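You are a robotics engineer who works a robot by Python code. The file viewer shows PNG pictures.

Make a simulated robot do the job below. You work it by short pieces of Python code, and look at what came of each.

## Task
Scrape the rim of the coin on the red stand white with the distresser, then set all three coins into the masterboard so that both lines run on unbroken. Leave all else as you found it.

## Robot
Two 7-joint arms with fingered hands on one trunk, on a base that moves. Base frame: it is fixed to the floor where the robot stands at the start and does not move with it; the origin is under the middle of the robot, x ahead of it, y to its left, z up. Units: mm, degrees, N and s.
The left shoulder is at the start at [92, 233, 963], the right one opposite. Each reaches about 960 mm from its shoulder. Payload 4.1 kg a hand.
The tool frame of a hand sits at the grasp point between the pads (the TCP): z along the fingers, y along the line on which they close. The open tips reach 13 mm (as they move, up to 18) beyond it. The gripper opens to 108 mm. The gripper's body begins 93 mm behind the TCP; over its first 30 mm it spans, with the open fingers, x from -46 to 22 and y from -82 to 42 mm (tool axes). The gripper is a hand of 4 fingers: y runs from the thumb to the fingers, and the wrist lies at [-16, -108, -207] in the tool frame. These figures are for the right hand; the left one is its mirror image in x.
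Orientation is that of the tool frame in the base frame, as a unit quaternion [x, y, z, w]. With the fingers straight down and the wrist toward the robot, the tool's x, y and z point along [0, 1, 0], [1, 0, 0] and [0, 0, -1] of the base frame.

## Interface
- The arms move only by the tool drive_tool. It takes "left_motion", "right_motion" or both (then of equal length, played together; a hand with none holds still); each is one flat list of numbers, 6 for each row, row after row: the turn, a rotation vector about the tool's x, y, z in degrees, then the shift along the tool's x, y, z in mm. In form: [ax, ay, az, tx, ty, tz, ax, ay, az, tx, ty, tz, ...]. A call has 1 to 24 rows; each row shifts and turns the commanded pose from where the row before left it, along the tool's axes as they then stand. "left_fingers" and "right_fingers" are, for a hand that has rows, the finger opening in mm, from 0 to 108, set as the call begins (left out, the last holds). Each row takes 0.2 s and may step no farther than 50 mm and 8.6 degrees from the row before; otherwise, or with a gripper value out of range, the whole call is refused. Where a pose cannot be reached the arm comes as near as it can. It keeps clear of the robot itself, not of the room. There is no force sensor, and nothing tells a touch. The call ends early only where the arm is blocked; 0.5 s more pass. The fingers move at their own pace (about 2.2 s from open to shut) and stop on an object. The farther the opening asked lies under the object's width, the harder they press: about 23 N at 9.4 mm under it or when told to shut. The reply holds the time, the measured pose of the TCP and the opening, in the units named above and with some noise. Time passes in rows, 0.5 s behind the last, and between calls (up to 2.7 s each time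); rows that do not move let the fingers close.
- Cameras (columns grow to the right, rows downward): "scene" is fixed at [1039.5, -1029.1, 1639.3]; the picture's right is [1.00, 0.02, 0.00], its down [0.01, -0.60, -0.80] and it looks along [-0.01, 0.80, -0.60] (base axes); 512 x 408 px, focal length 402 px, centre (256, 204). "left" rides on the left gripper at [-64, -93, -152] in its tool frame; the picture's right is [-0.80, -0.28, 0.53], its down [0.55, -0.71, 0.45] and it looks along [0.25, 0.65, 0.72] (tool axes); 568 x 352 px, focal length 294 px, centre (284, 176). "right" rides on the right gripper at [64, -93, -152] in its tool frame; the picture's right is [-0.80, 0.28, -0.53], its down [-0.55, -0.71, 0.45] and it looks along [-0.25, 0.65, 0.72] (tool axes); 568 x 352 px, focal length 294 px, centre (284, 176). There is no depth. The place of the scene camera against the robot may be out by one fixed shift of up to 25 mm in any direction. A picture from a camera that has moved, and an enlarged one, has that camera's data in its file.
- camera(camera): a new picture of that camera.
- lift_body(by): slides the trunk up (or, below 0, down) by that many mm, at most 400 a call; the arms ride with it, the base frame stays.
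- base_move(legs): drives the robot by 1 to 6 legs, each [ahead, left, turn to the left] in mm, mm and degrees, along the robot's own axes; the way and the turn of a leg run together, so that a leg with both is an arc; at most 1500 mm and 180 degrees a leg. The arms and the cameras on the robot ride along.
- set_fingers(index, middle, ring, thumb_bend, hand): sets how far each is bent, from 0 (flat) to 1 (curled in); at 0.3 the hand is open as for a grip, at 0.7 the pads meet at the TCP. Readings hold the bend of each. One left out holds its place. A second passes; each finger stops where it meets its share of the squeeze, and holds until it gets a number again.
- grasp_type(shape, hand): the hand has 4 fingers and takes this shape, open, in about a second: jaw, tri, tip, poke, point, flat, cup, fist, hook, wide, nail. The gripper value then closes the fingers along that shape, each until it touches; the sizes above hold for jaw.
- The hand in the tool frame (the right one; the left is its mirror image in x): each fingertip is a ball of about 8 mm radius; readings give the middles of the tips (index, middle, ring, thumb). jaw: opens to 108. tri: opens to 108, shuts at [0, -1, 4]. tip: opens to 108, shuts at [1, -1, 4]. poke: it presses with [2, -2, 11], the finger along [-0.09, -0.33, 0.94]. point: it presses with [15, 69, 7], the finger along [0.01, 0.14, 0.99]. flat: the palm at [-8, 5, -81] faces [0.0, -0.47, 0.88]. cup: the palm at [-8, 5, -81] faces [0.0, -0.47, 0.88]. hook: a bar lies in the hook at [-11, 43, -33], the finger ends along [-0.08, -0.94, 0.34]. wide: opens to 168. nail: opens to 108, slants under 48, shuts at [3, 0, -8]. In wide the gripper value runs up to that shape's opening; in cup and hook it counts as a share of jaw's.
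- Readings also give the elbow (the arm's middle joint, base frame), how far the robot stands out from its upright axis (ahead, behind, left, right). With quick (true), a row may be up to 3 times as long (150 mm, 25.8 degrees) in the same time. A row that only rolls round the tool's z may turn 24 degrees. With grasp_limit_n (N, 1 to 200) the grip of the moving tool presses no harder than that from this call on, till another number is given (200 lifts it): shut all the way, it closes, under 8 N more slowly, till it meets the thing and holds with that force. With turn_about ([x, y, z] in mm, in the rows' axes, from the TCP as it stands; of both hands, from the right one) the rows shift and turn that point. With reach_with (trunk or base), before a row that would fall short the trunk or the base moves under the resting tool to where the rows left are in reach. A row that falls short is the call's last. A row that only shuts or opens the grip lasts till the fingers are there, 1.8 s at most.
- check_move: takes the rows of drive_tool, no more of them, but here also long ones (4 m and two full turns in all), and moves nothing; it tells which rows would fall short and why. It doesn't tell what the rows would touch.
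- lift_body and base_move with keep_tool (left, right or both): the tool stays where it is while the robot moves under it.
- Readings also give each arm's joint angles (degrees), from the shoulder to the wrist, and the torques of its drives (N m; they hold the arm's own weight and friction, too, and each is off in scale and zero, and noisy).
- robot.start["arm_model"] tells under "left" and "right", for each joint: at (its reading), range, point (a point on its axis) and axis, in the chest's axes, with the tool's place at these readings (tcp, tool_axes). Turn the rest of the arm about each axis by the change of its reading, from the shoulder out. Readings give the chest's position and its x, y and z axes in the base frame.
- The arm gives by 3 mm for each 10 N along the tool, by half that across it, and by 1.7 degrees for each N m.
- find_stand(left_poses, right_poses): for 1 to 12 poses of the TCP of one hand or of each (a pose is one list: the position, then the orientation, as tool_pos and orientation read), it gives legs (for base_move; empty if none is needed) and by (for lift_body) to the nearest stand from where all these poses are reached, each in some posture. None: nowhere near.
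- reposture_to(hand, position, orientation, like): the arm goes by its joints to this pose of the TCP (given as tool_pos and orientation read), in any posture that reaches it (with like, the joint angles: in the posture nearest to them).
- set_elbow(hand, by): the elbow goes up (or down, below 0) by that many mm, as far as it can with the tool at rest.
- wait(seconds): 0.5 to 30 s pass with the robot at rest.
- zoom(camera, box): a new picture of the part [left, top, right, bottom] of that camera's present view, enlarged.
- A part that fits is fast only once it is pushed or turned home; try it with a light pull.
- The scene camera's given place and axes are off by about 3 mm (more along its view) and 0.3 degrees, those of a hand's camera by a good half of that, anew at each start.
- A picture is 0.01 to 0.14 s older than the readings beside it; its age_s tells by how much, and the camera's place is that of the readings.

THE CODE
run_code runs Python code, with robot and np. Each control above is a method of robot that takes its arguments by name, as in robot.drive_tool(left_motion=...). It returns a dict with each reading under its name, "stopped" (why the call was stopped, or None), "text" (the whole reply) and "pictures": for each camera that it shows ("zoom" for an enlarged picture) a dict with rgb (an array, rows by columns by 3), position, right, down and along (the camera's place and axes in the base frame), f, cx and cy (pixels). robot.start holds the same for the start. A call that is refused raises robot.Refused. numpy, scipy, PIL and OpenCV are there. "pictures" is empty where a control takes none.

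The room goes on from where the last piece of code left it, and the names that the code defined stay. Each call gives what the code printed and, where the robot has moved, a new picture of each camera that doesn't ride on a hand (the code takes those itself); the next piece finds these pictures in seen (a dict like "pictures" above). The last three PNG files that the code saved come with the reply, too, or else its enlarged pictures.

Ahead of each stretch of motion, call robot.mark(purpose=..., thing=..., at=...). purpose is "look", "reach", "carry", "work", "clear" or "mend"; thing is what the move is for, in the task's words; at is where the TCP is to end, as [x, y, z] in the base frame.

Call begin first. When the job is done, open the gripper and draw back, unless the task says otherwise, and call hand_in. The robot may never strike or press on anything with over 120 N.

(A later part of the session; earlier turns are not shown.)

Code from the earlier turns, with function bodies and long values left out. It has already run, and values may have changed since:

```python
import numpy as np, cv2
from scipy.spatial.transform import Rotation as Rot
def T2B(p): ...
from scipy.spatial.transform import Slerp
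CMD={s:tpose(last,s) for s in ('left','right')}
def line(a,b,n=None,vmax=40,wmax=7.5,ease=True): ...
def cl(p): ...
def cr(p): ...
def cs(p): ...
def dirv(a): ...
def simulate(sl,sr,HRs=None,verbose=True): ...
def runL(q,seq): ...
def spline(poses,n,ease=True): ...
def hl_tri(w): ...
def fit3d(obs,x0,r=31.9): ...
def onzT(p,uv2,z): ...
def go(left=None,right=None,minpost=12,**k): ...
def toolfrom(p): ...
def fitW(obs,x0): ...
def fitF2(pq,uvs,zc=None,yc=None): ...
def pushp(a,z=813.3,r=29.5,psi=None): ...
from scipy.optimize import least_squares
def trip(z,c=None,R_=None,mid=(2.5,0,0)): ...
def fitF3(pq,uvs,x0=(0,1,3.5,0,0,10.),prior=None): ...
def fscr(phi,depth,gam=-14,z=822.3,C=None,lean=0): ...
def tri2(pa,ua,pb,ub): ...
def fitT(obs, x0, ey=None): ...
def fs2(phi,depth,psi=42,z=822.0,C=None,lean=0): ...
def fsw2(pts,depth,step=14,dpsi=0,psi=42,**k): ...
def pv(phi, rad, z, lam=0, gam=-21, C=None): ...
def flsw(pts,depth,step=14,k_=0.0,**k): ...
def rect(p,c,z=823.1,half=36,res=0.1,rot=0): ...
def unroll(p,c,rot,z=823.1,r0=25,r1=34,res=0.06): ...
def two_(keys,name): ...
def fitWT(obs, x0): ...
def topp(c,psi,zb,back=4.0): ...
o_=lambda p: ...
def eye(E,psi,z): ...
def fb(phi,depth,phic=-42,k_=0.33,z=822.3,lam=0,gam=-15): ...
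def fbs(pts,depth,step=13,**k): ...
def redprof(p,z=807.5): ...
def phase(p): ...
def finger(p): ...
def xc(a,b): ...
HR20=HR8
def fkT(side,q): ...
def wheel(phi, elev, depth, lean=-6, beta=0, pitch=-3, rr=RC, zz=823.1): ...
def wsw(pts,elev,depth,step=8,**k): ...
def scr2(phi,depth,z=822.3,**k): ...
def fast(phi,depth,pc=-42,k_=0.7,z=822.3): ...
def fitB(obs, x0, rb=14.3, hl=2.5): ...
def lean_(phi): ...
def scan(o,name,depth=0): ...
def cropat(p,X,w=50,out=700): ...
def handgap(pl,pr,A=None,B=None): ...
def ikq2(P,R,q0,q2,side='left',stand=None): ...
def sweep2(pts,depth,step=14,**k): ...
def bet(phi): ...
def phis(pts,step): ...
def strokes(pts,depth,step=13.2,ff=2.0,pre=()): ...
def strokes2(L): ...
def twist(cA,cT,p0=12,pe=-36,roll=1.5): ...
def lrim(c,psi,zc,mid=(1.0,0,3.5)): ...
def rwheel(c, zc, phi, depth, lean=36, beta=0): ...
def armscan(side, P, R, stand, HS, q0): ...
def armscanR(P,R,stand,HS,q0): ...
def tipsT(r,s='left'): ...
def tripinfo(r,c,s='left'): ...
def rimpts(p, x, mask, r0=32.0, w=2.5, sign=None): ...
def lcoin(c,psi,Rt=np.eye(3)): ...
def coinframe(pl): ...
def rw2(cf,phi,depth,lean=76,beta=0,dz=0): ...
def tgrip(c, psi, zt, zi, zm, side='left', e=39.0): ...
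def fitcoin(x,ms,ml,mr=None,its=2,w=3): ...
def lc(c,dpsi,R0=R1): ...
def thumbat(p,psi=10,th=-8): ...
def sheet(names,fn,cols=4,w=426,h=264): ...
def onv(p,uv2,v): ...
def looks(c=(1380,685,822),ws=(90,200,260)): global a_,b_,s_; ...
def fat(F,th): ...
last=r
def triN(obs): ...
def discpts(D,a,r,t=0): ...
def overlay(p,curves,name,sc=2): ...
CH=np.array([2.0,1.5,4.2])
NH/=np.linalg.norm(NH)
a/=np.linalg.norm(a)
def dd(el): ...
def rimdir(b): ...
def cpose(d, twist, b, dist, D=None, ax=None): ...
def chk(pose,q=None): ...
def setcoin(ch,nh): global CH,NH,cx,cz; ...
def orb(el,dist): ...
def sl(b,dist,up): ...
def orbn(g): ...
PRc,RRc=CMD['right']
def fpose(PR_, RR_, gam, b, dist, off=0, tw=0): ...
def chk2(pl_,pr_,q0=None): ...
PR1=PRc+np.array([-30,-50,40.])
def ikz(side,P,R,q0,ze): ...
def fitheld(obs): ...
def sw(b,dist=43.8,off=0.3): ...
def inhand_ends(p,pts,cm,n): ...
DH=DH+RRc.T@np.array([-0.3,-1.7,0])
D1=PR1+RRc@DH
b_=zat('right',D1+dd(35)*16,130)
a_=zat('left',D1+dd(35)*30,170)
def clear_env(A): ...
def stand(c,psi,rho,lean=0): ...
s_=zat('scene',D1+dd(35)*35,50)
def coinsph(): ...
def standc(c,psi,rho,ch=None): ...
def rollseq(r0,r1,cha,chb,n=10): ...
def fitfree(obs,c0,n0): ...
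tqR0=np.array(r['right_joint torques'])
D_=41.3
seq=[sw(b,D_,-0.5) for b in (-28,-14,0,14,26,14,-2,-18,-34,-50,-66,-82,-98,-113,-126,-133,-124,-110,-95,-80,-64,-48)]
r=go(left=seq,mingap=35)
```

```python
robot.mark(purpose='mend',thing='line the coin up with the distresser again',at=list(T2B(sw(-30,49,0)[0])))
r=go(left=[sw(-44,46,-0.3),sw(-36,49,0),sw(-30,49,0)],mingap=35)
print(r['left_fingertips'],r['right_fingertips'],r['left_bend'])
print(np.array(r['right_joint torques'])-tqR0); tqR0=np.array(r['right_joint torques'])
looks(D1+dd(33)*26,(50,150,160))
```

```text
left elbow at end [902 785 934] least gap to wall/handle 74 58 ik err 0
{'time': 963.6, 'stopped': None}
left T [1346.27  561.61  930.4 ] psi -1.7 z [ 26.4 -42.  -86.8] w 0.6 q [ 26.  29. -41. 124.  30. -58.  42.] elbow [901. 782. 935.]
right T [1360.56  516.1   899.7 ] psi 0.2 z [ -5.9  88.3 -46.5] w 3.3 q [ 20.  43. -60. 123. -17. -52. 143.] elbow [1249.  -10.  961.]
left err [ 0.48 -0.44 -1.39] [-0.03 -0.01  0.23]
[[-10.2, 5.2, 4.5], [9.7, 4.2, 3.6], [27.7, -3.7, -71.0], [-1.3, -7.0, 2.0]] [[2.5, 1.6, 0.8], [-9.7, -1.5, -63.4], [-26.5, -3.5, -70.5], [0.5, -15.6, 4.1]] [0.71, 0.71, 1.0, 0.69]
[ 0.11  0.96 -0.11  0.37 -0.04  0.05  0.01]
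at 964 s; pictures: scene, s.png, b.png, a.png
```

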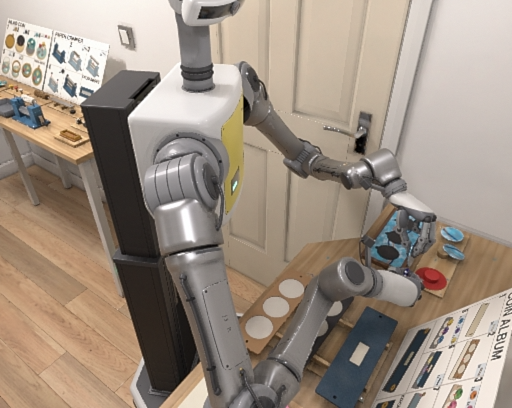

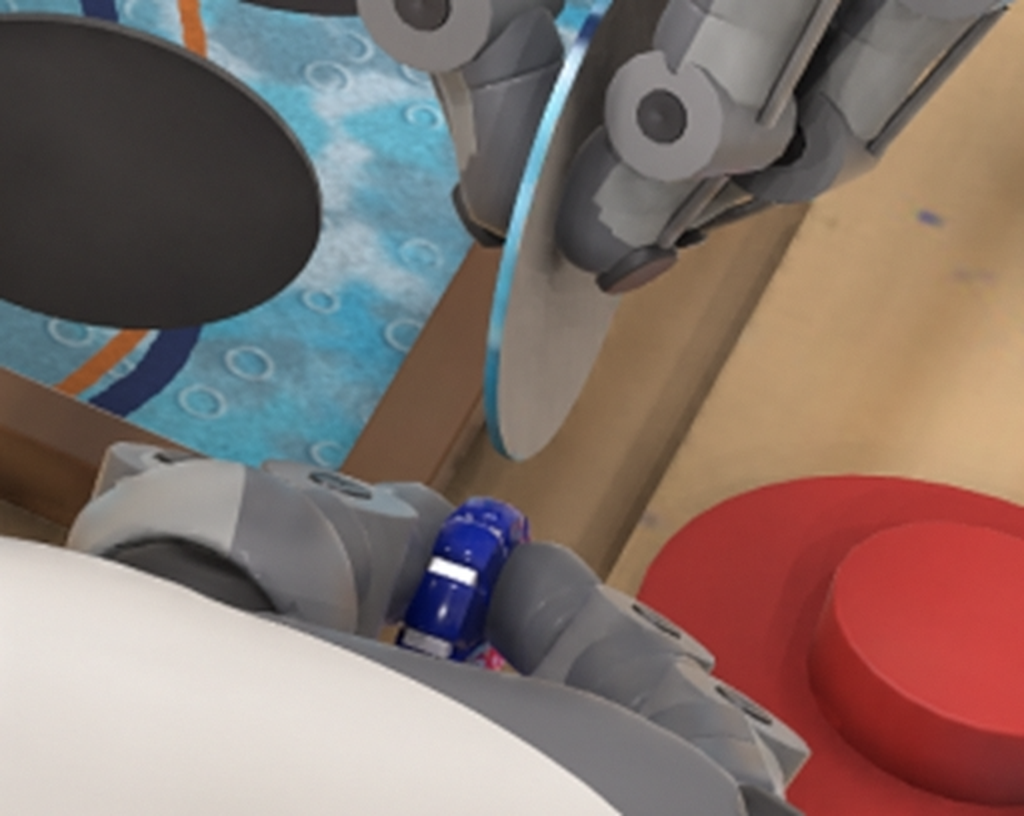

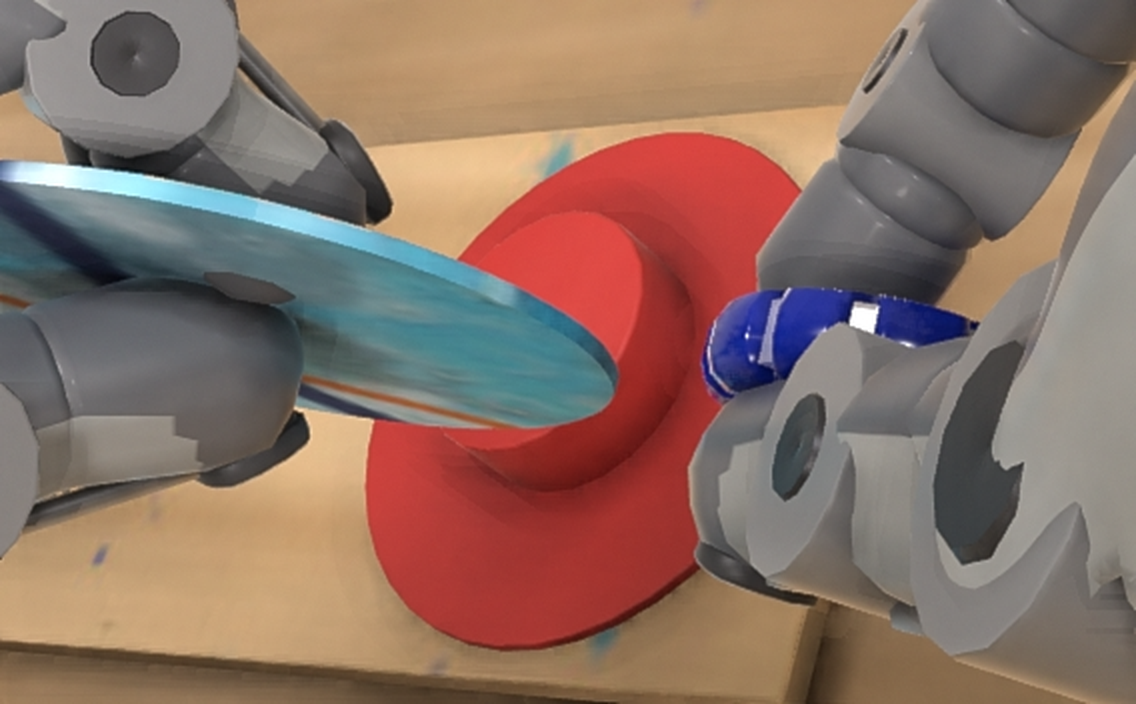

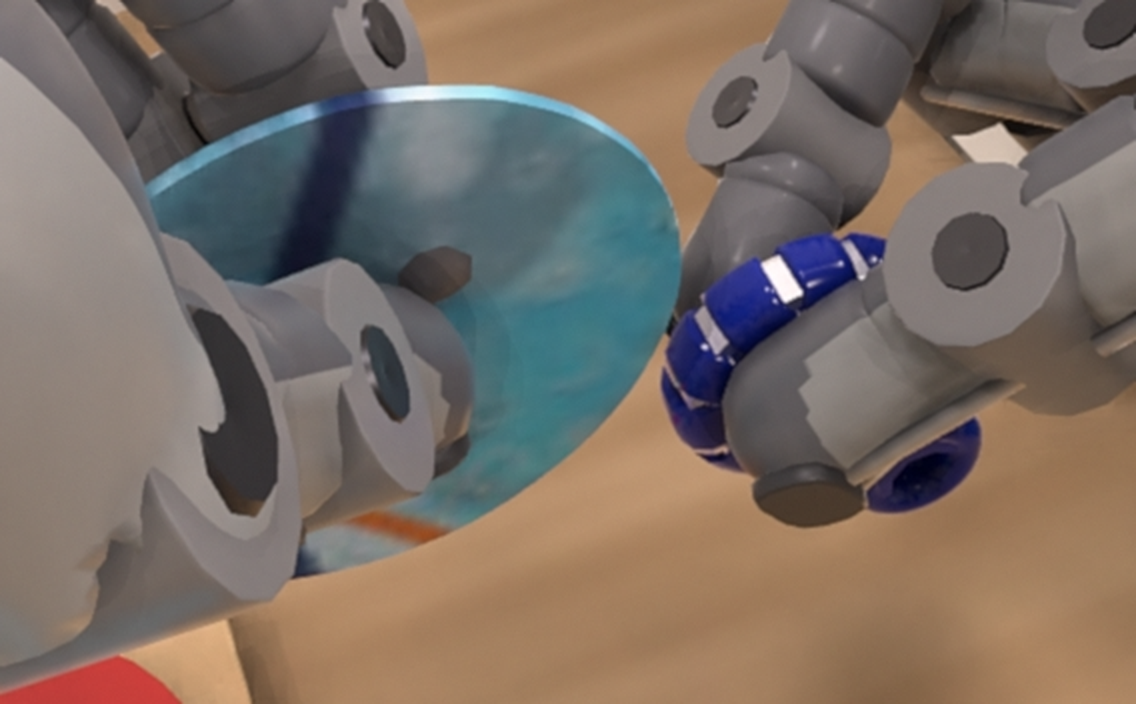

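```python
pr=[(10,181),(120,194),(230,218),(330,243),(430,275),(510,305),(580,345),(614,385),(595,415),(530,428),(440,425),(340,411)]
pl=[(160,195),(240,145),(330,113),(420,99),(510,103),(590,126),(650,178),(680,255),(665,335),(620,405),(555,468),(480,517),(400,552),(320,574)]
ps=[(580,20),(548,100),(518,185),(497,275),(485,360),(486,425)]
cmid,nC=fitheld([(cs(s_),ps),(cr(b_),pr),(cl(a_),pl)])
print(inhand_ends(cl(a_),[(432,538),(345,110)],cmid,nC), np.linalg.norm(cmid-D1))
Ns=[]
for n,ob in [('N0',[(cl(a_),(855,258)),(cr(b_),(863,318)),(cs(s_),(453,572))]),('N1',[(cl(a_),(783,280)),(cr(b_),(772,333)),(cs(s_),(475,520))]),('N2',[(cl(a_),(712,332)),(cr(b_),(712,345))]),('N-1',[(cr(b_),(972,326)),(cs(s_),(425,643))])]:
    X,e=triN(ob); Ns.append(X); print(n,X.round(1),e,'axial from model plane',((X-D1)@a).round(1),'radial',np.linalg.norm(X-D1).round(1))
Ns=np.array(Ns); s=least_squares(lambda x:np.linalg.norm(Ns[:3,1:]-x,axis=1)-13.8,D1[1:]); print(s.x,D1)
```

```text
centre [1347.18  560.87  923.49] normal [-0.99  0.02 -0.17] tilt 99.8 res 1.7 low [1352.62  560.79  891.91] high [1341.75  560.96  955.08]
rel to command [ 2.46 -0.36  8.16] [-0.07 -0.99 -0.12]
[19.3, -145.8] 51.62648427098096
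N0 [1352.8  510.3  908.7] [np.float64(1.2), np.float64(1.5), np.float64(0.4)] axial from model plane 1.5 radial 15.4
N1 [1351.9  518.3  909.9] [np.float64(1.0), np.float64(0.8), np.float64(0.3)] axial from model plane 0.7 radial 14.6
N2 [1352.4  526.2  906.6] [np.float64(1.2), np.float64(1.2)] axial from model plane 0.4 radial 13.9
N-1 [1353.7  500.7  907. ] [np.float64(1.2), np.float64(1.2)] axial from model plane 2.2 radial 20.8
[516.74 896.4 ] [1353.98  518.    895.49]
at 964 s; pictures: none, as the robot has not moved
```

```python
DH=DH+RRc.T@np.array([1.0,-1.7,0.6]); D1=PR1+RRc@DH; setcoin([2.6,-0.2,7.6],[-0.05,-0.99,-0.11])
seq=[sw(-34,49,0.5),sw(-38,46.5,0.5)]+[sw(b,44,0.5) for b in (-46,-62,-78,-94,-110,-122,-128,-120,-106,-92,-78)]
robot.mark(purpose='work',thing='scrape the rim of the coin with the distresser',at=list(T2B(seq[-1][0])))
r=go(left=seq,mingap=35)
print(r['left_fingertips'],r['right_fingertips'])
print(np.array(r['right_joint torques'])-tqR0)
looks(D1+dd(5)*26,(50,150,160))
```

```text
left elbow at end [924 760 925] least gap to wall/handle 82 66 ik err 0
{'time': 966.7, 'stopped': None}
left T [1354.82  559.24  905.5 ] psi -3.4 z [ 29.2 -12.5 -94.8] w 0.4 q [ 27.  24. -48. 122.  11. -68.  41.] elbow [920. 756. 924.]
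right T [1360.1  515.9  900.1] psi 0.2 z [ -5.8  88.5 -46.2] w 2.9 q [ 20.  43. -60. 123. -17. -52. 143.] elbow [1249.  -11.  959.]
left err [ 1.39  0.63 -1.61] [0.62 0.05 0.11]
[[-10.2, 5.2, 4.5], [9.7, 4.2, 3.6], [27.7, -3.7, -71.0], [-1.3, -7.0, 2.0]] [[2.5, 1.6, 0.8], [-9.7, -1.5, -63.4], [-26.5, -3.5, -70.5], [0.5, -15.6, 4.1]]
[ 0.82 -2.41 -0.25 -0.74  0.17  0.31 -0.02]
at 967 s; pictures: scene, s.png, b.png, a.png
```

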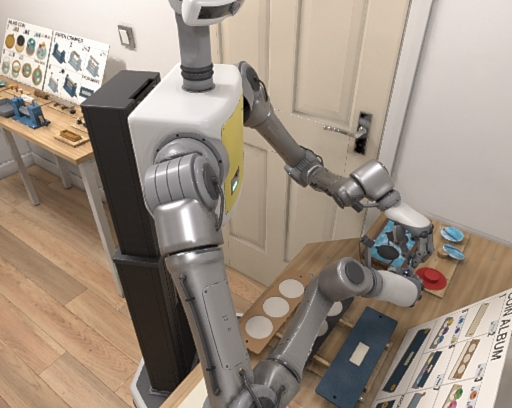

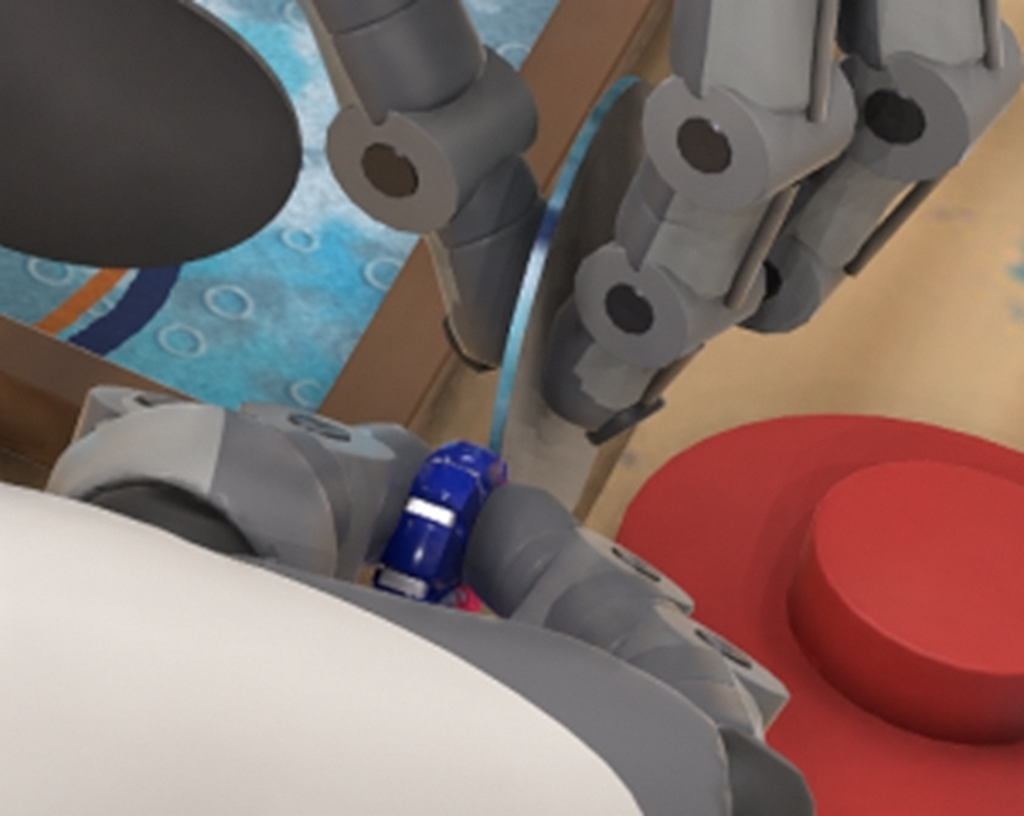

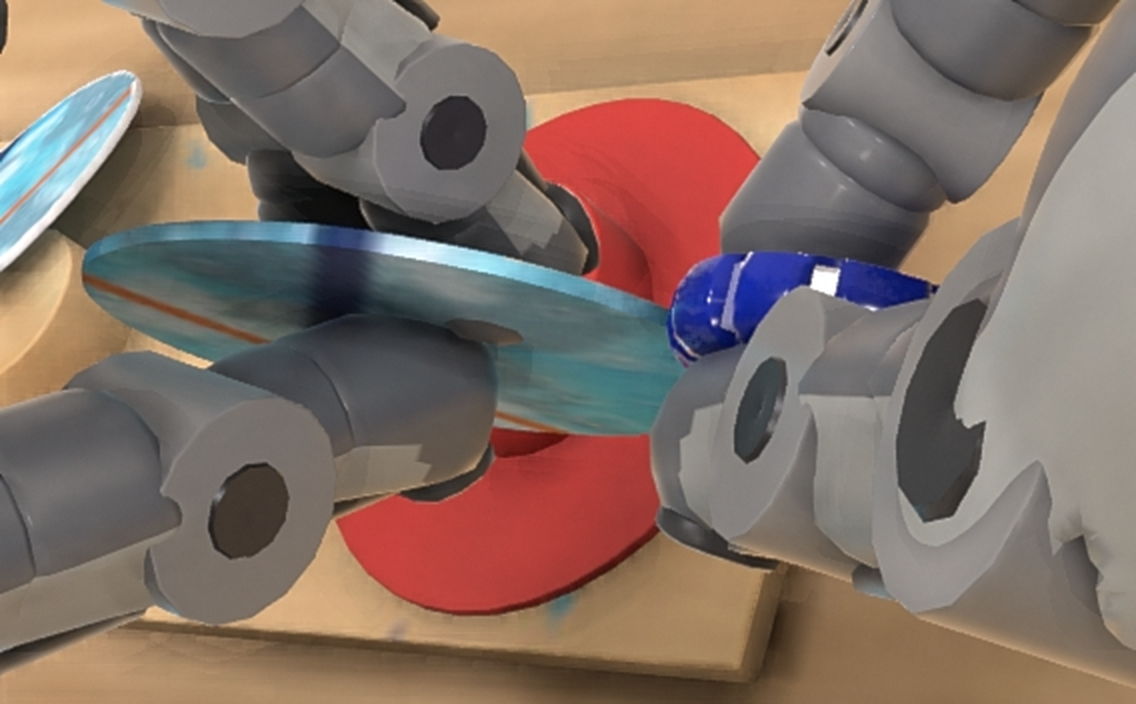

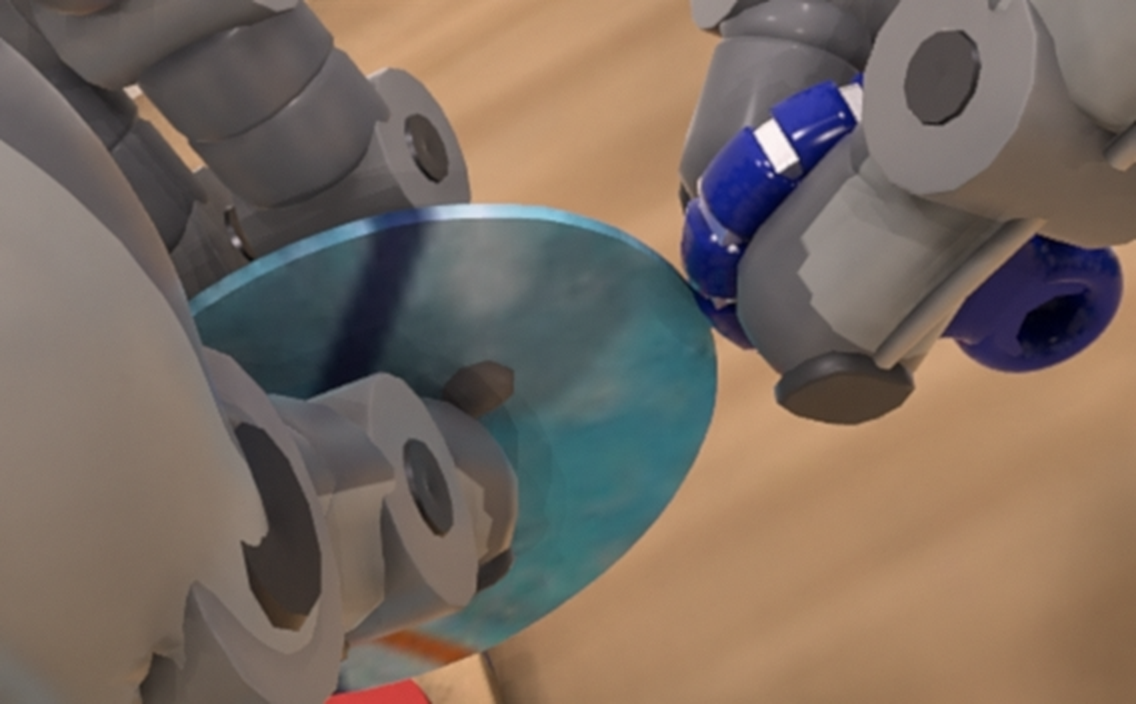

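```python
seq=[sw(b,43.5,0.7) for b in (-62,-46,-30,-14,2,16,28,18,4,-12,-28)]
r=go(left=seq,mingap=35,quiet=True)
print(np.array(r['right_joint torques'])-tqR0)
looks(D1+dd(33)*26,(50,150,160))
```

```text
left elbow at end [904 770 924] least gap to wall/handle 81 72 ik err 0
left err [ 0.09 -0.35  1.1 ] [-0.16 -0.    0.07]
[ 1.85 -1.44  1.52  1.09 -0.47  0.53  0.21]
at 969 s; pictures: scene, s.png, b.png, a.png
```

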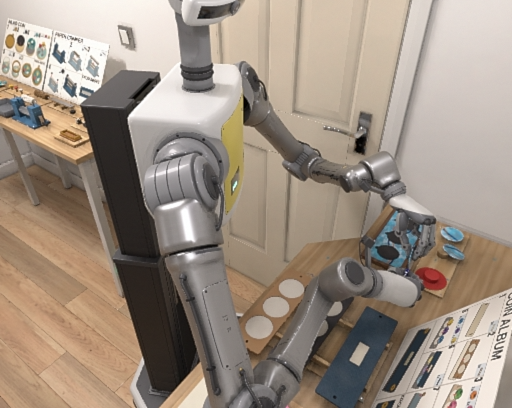

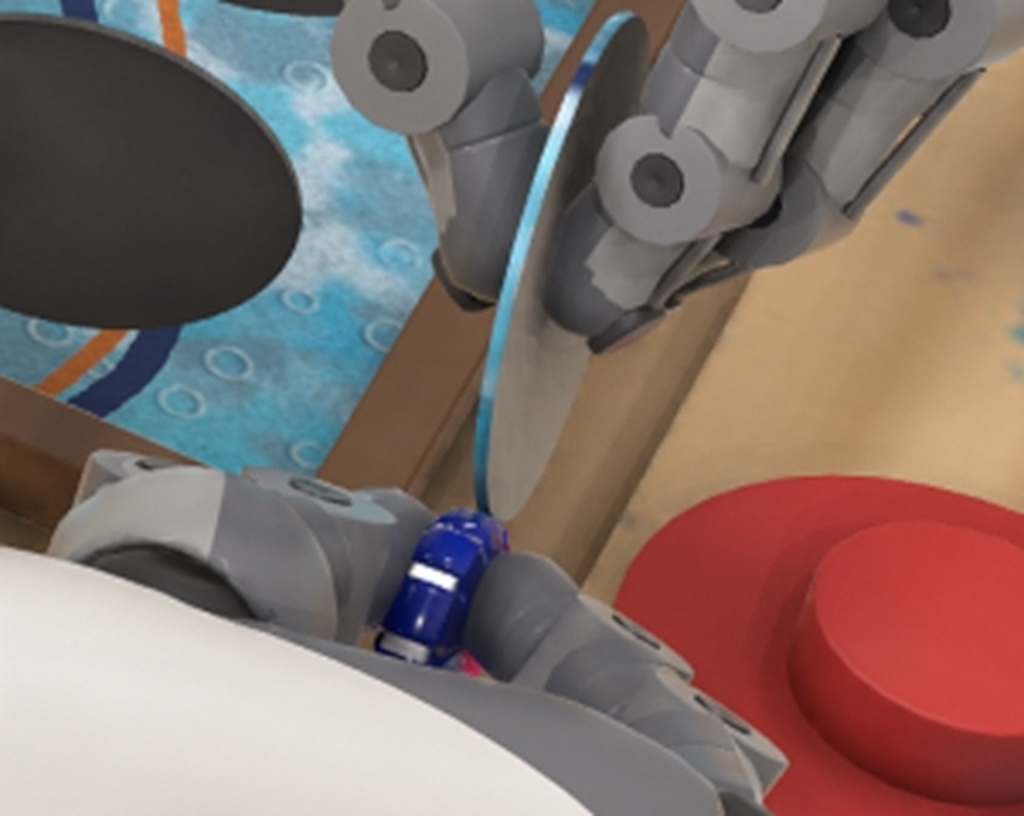

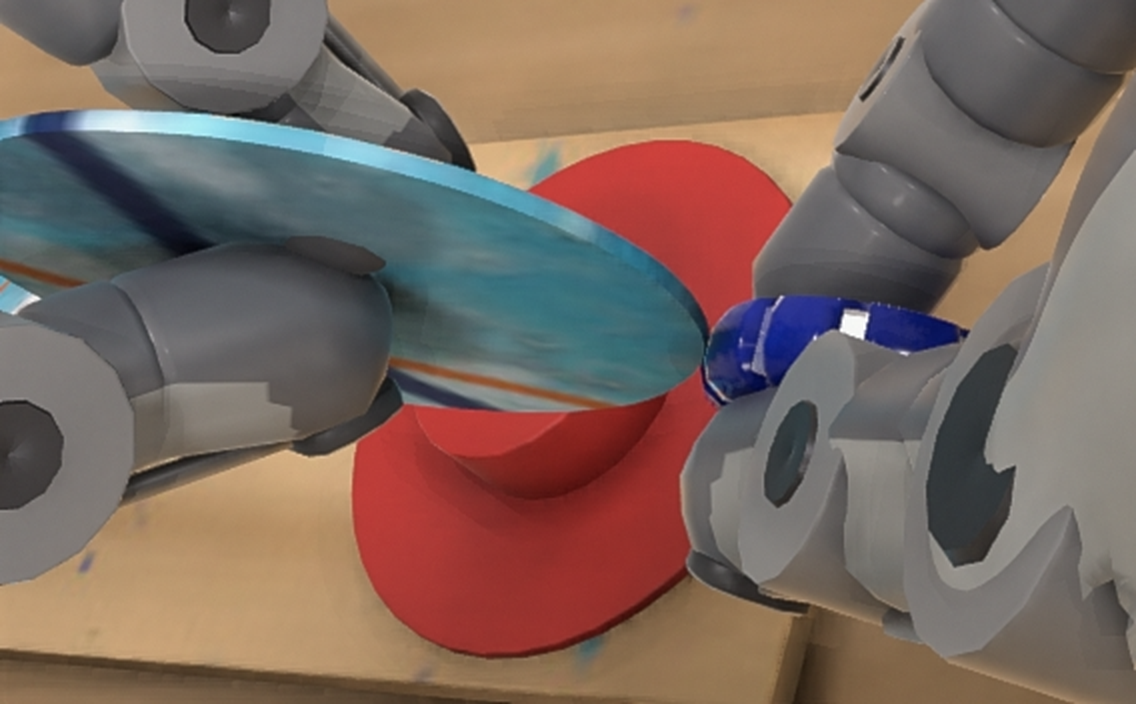

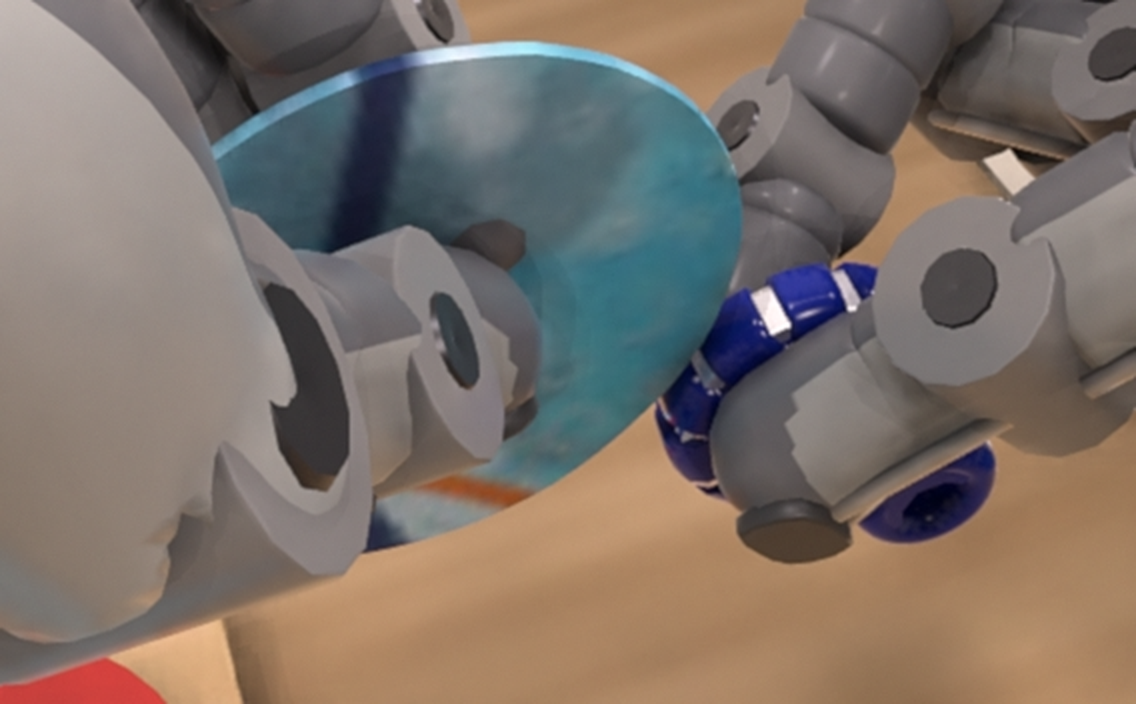

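```python
seq=[sw(b,43.3,0.5) for b in (-42,-58,-74,-90,-106,-120,-130,-122,-108,-92,-76,-60,-44,-28,-12,4,18,26,14,-2,-18)]
r=go(left=seq,mingap=35,quiet=True)
print(np.array(r['right_joint torques'])-tqR0, r['left_fingertips'],r['right_fingertips'])
looks(D1+dd(38)*30,(50,150,160))
```

```text
left elbow at end [900 776 928] least gap to wall/handle 76 67 ik err 0
left err [ 1.24 -0.27 -0.39] [-0.28  0.02  0.14]
[ 0.81 -1.04  1.15  0.83 -0.31  0.45  0.07] [[-10.5, 6.5, 3.5], [9.5, 4.5, 3.5], [27.7, -3.7, -71.0], [-2.3, -5.3, 2.2]] [[3.2, 0.8, 1.2], [-9.7, -1.5, -63.4], [-26.5, -3.5, -70.5], [0.5, -15.6, 4.1]]
at 974 s; pictures: scene, s.png, b.png, a.png
```

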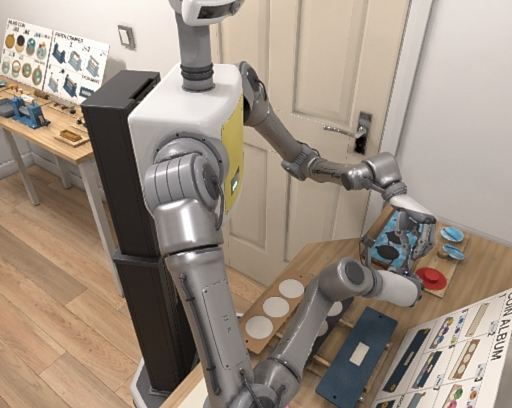

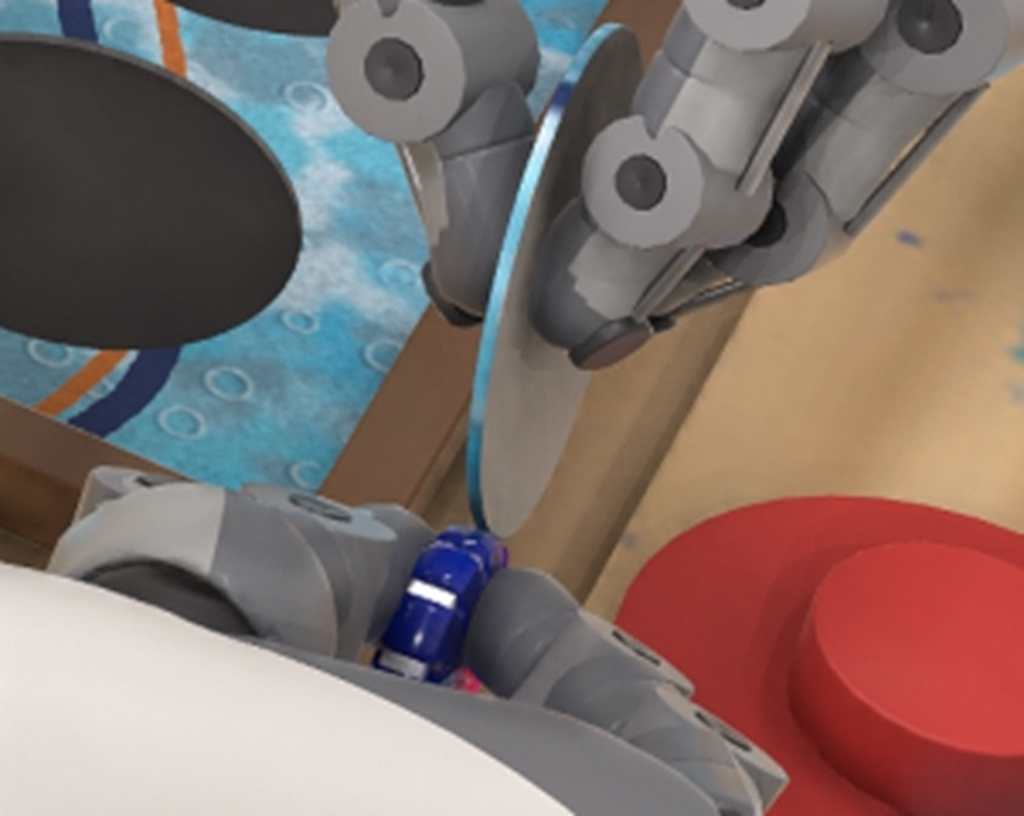

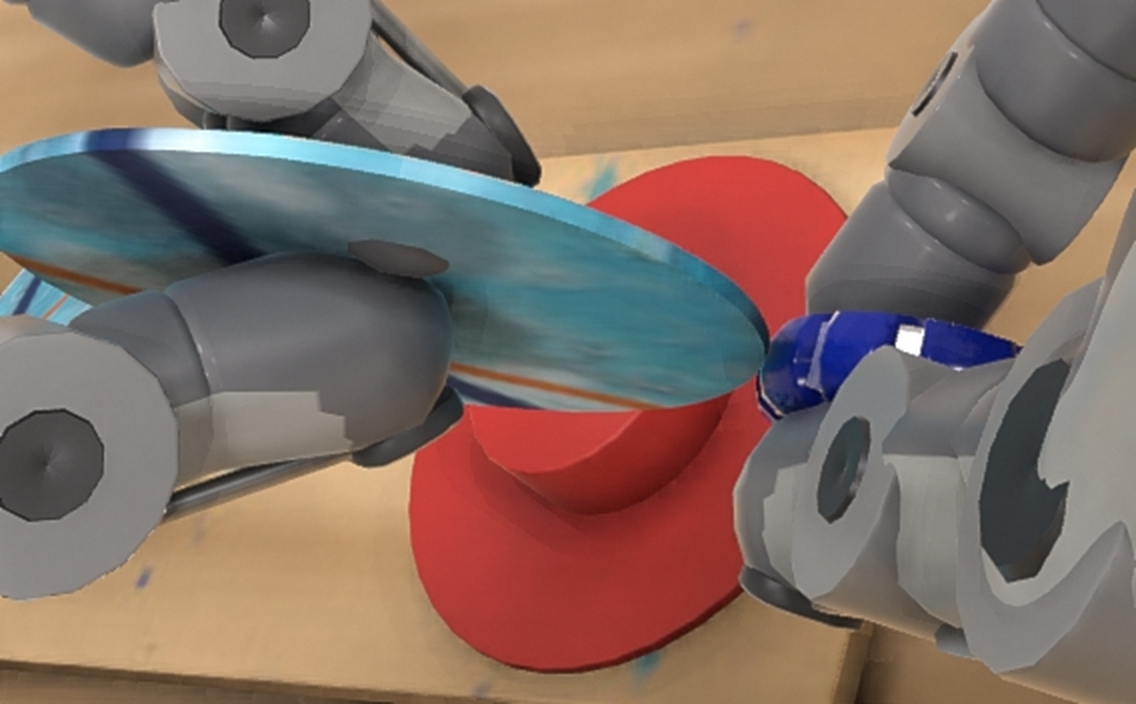

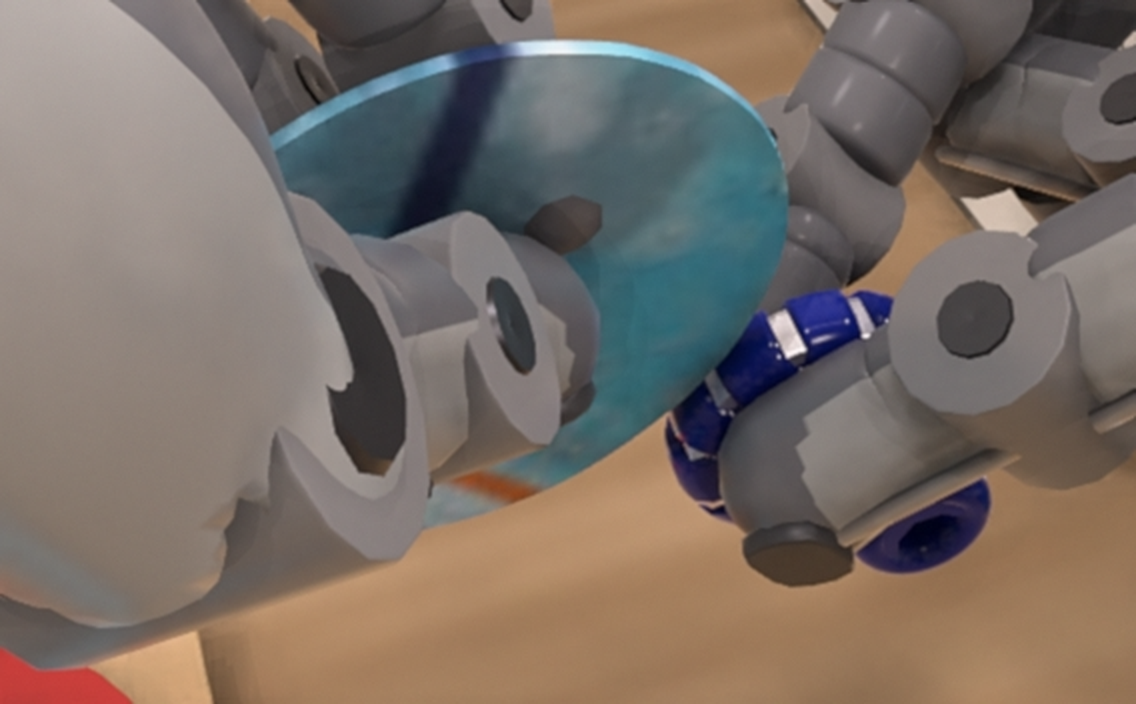

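```python
pr=[(10,172),(100,152),(200,152),(320,168),(430,190),(540,222),(640,262),(720,305),(762,345),(745,385),(660,408),(560,411)]
pl=[(285,145),(370,100),(460,67),(550,54),(640,60),(715,88),(770,135),(787,205),(770,280),(720,358),(650,425),(570,478),(480,512)]
ps=[(590,38),(555,105),(520,195),(492,290),(474,390),(469,480)]
cmid,nC=fitheld([(cs(s_),ps),(cr(b_),pr),(cl(a_),pl)])
print(inhand_ends(cl(a_),[(522,497),(483,63)],cmid,nC))
setcoin([1.8,0.3,6.3],[-0.07,-0.99,-0.11]); SL=np.vstack([hl_tri(0),coinsph()])
H2=np.array([1272.3,739.]); ZH=810.2
def laypose(H,psi,rho,tilt,lift=0,back=29.5):
    # coin standing on its rim at the near edge of the hole, leaning 'tilt' toward azimuth psi
    y=dirv(psi); n=-y*np.cos(np.radians(tilt))+[0,0,np.sin(np.radians(tilt))]; up=y*np.sin(np.radians(tilt))+[0,0,np.cos(np.radians(tilt))]
    c=np.r_[H,ZH+lift]-back*y+32.1*up; rh=rimdir(rho)
    R_=np.c_[-up,n,np.cross(-up,n)]@np.c_[rh,NH,np.cross(rh,NH)].T
    return c-R_@CH,R_
qL0=np.array(last['left_joint angles'])
for psi in (30,45,60,75):
    for rho in (0,15):
        tg=laypose(H2,psi,rho,12); sq=line(CMD['left'],tg,n=8); o=runL(qL0,sq)
        print(psi,rho,o[-1],'min',o[:,-2].min(),o[:,-1].min(),tg[1][:,2].round(2))
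```

```text
centre [1350.16  550.    925.71] normal [-0.98 -0.02 -0.18] tilt 100.5 res 2.11 low [1356.01  550.18  894.2 ] high [1344.3   549.82  957.22]
rel to command [3.84 0.43 6.12] [-0.09 -0.99 -0.1 ]
[22.9, -141.7]
30 0 [ 24  36 -42 122  19 -92  56   0 867 817 951  42  33] min 42 33 [-0.09 -0.05 -1.  ]
30 15 [ 18  38 -34 123  26 -80  58   0 825 812 940  47  36] min 47 36 [ 0.05 -0.27 -0.96]
45 0 [  24   29  -41  120   11 -102   66    0  887  782  928   77   67] min 77 67 [-0.07 -0.07 -1.  ]
45 15 [ 16  29 -33 123  13 -90  68   0 840 768 909  91  82] min 86 76 [ 0.12 -0.25 -0.96]
60 0 [  24   22  -39  116    3 -110   74    0  911  745  911  114  100] min 89 78 [-0.05 -0.09 -1.  ]
60 15 [ 16  21 -32 121   0 -98  76   0 862 721 886 138 125] min 91 81 [ 0.18 -0.21 -0.96]
75 0 [  22    7  -30  108  -15 -115   70    0  939  656  885  203  177] min 93 83 [-0.03 -0.1  -1.  ]
75 15 [  16   13  -31  117  -11 -105   83    0  888  674  874  185  162] min 96 87 [ 0.22 -0.16 -0.96]
at 974 s; pictures: none, as the robot has not moved
```

```python
setcoin([3.0,0.5,6.2],[-0.07,-0.99,-0.11]); SL=np.vstack([hl_tri(0),coinsph()])
hov=laypose(H2,70,12,12,lift=14)
P0,R0=CMD['left']; slr=Slerp([0,1],Rot.from_matrix([R0,hov[1]]))
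way=[CMD['left'],(P0+[-2,14,6],R0),(np.array([1305,640,915.]),slr(0.5).as_matrix()),(hov[0]+[2,-6,18],slr(0.95).as_matrix()),hov]
seq=spline(way,15)
o=simulate(seq,[CMD['right']],HR20,verbose=False); print(o[:,0].round(),max(np.degrees(Rot.from_matrix(p[1].T@q[1]).magnitude()) for p,q in zip([CMD['left']]+seq,seq)))
robot.mark(purpose='carry',thing='coin of the red stand, to the middle hole of the masterboard',at=list(T2B(hov[0])))
r=go(left=seq,mingap=45)
print(r['left_fingertips'])
looks((1272,735,825),(70,260,300))
```

```text
[ 17.  27.  37.  47.  58.  70.  83.  98. 116. 134. 151. 165. 175. 172. 166.] 6.622598611193867
left elbow at end [896 717 892] least gap to wall/handle 73 58 ik err 0
{'time': 977.6, 'stopped': None}
left T [1266.34  715.87  860.9 ] psi 67.4 z [ 15.7 -15.9 -97.5] w 0.3 q [  20.   18.  -35.  119.   -4. -108.   84.] elbow [896. 715. 893.]
right T [1360.06  516.84  898.  ] psi 0.2 z [ -6.   88.4 -46.4] w 3.2 q [ 20.  43. -60. 122. -17. -52. 143.] elbow [1250.  -12.  961.]
left err [ 0.32 -1.13 -1.41] [0.03 0.28 0.02]
[[-8.9, 5.4, 4.0], [6.4, 4.8, 1.9], [27.7, -3.7, -71.0], [-2.3, -5.3, 2.2]]
at 978 s; pictures: scene, s.png, b.png, a.png
```

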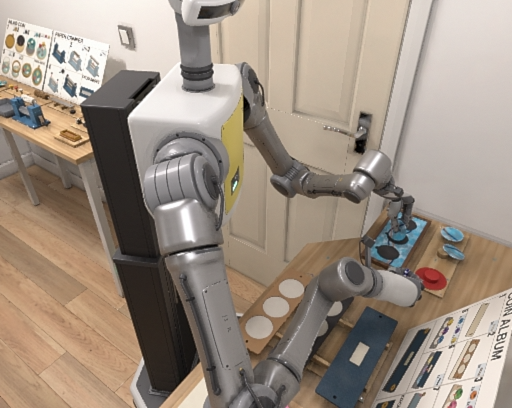

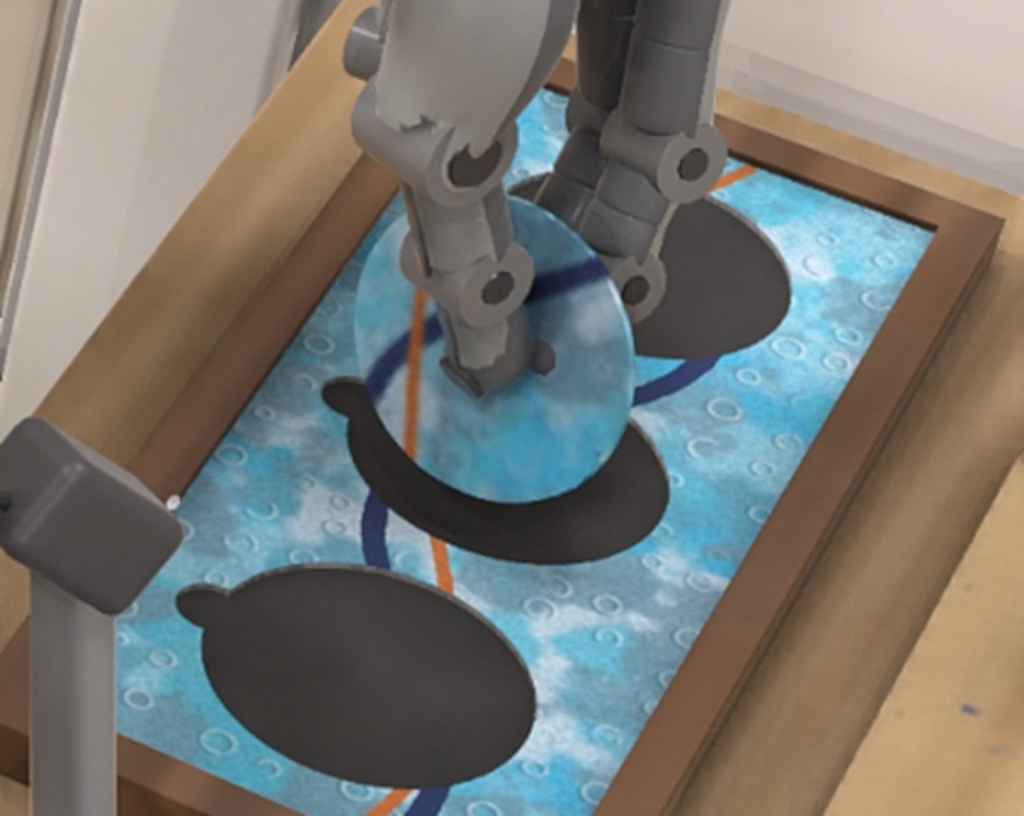

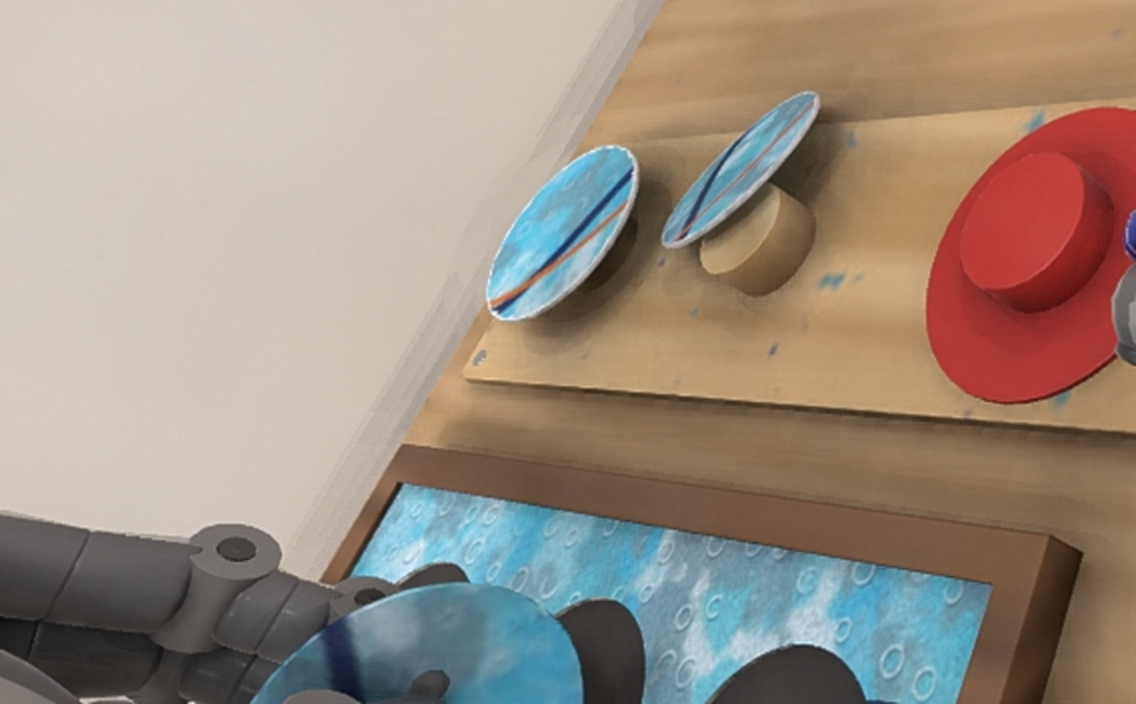

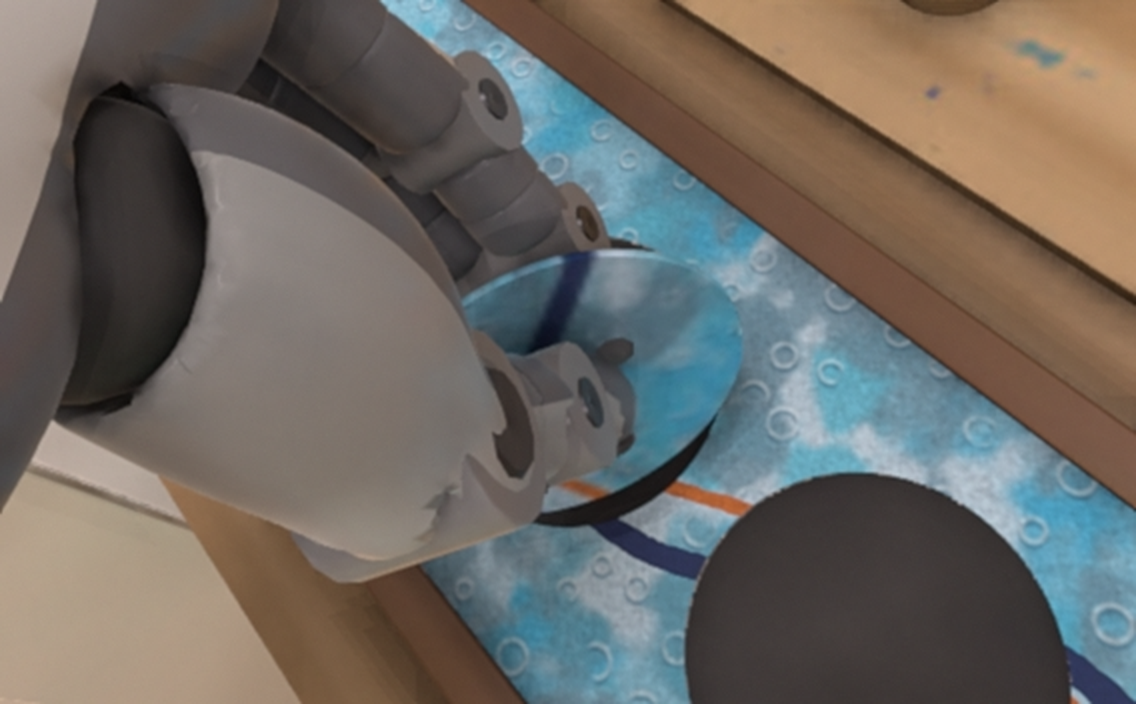

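```python
h3s=[(240,583),(290,566),(350,565),(420,582),(480,617),(525,668),(535,710),(515,752),(470,778),(400,787),(330,773),(260,738),(215,690),(202,650)]
h3l=[(688,690),(688,620),(705,560),(745,515),(800,482),(860,472),(930,487),(990,525),(1040,585),(1066,650)]
x,R_=fit3d([(cs(s_),h3s),(cl(a_),h3l)],np.array([1272,661,811.5,0.1,0.1]),r=32.3)
def circ(p,pts,z):
    X=np.array([onzT(p,q,z) for q in pts]); s=least_squares(lambda x:np.linalg.norm(X[:,:2]-x[:2],axis=1)-x[2],np.r_[X[:,:2].mean(0),32]); return s.x.round(1),np.abs(s.fun).max().round(1)
def circr(p,pts,z,r,c0):
    X=np.array([onzT(p,q,z) for q in pts]); s=least_squares(lambda x:np.linalg.norm(X[:,:2]-x[:2],axis=1)-r,c0); return s.x.round(1),np.abs(s.fun).max().round(1)
for z in (810.5,811.5,812.5): print(z,circ(cs(s_),h3s,z),circ(cl(a_),h3l,z))
h2s=[(347,440),(375,492),(430,534),(500,559),(570,563),(630,547),(664,510),(665,465),(640,425)]
h2l=[(540,523),(575,527),(620,517),(665,492),(700,452),(714,420)]
print('h2',circ(cs(s_),h2s,811.5),circr(cl(a_),h2l,811.5,32.4,[1272,739]))
h1s=[(690,192),(740,213),(778,250),(790,295),(770,332),(720,354),(660,356),(530,180)]
print('h1',circ(cs(s_),h1s,811.5))
pl=[(475,298),(540,268),(610,257),(680,266),(725,295),(742,345),(728,400),(690,447),(640,480),(590,500)]
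ps=[(400,205),(368,255),(355,320),(368,395),(410,460),(470,495),(535,503),(590,478),(628,415),(632,345),(605,270),(560,218)]
cmid,nC=fitheld([(cs(s_),ps),(cl(a_),pl)])
```

```text
centre [1270.08  660.8   809.39] normal [0.   0.03 1.  ] tilt 1.5 res 0.47 low [1274.44  692.79  808.54] high [1265.73  628.8   810.24]
810.5 (array([1270.4,  659.5,   31.7]), np.float64(0.5)) (array([1270. ,  660.4,   32.1]), np.float64(0.4))
811.5 (array([1270.6,  658.4,   31.7]), np.float64(0.5)) (array([1270. ,  660.3,   32. ]), np.float64(0.4))
812.5 (array([1270.8,  657.3,   31.7]), np.float64(0.5)) (array([1269.9,  660.2,   31.8]), np.float64(0.4))
h2 (array([1270.8,  736.6,   32.1]), np.float64(0.2)) (array([1270.4,  738.4]), np.float64(0.3))
h1 (array([1271.6,  814.1,   31.3]), np.float64(1.3))
centre [1265.58  714.48  855.08] normal [-0.33 -0.91  0.23] tilt 76.5 res 1.41 low [1263.07  707.43  823.92] high [1268.08  721.53  886.25]
rel to command [ 1.08 -1.07  7.48] [-0.08 -0.99 -0.13]
at 978 s; pictures: none, as the robot has not moved
```

```python
H2=np.array([1270.6,738.4]); P0,R0=CMD['left']; tg=(P0+[-2.4,3.0,-14.3],R0)
robot.mark(purpose='carry',thing='coin of the red stand, into the middle hole',at=list(T2B(tg[0])))
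r=go(left=line(CMD['left'],tg,n=4),mingap=45,quiet=True)
y=dirv(70)
seq=[(tg[0]+y*k+[0,0,-dz],R0) for k,dz in [(0,0),(0,0),(0,0),(0,0),(0.5,0.5),(1,1),(1.5,2),(2,3)]]
robot.mark(purpose='clear',thing='coin of the red stand',at=list(T2B(seq[-1][0])))
r=go(left=seq,lf=70,mingap=45)
print(r['left_fingertips'])
looks((1272,735,820),(70,260,300))
```

```text
left elbow at end [886 717 890] least gap to wall/handle 142 133 ik err 0
left err [ 0.68 -0.8  -1.41] [-0.07  0.25 -0.14]
left elbow at end [884 717 889] least gap to wall/handle 142 135 ik err 0
{'time': 982.6, 'stopped': None}
left T [1263.95  720.41  842.7 ] psi 67.5 z [ 15.5 -15.9 -97.5] w 69.9 q [  18.   19.  -35.  118.   -4. -105.   84.] elbow [881. 714. 890.]
right T [1359.97  516.79  898.1 ] psi 0.2 z [ -6.   88.4 -46.4] w 3.3 q [ 20.  43. -60. 122. -17. -52. 144.] elbow [1250.  -12.  961.]
left err [-0.36 -1.47 -2.31] [0.   0.4  0.11]
[[-10.5, 42.2, 4.9], [9.8, 42.3, 3.6], [27.5, -7.5, -60.2], [5.1, -43.0, 2.8]]
at 983 s; pictures: scene, s.png, b.png, a.png
```

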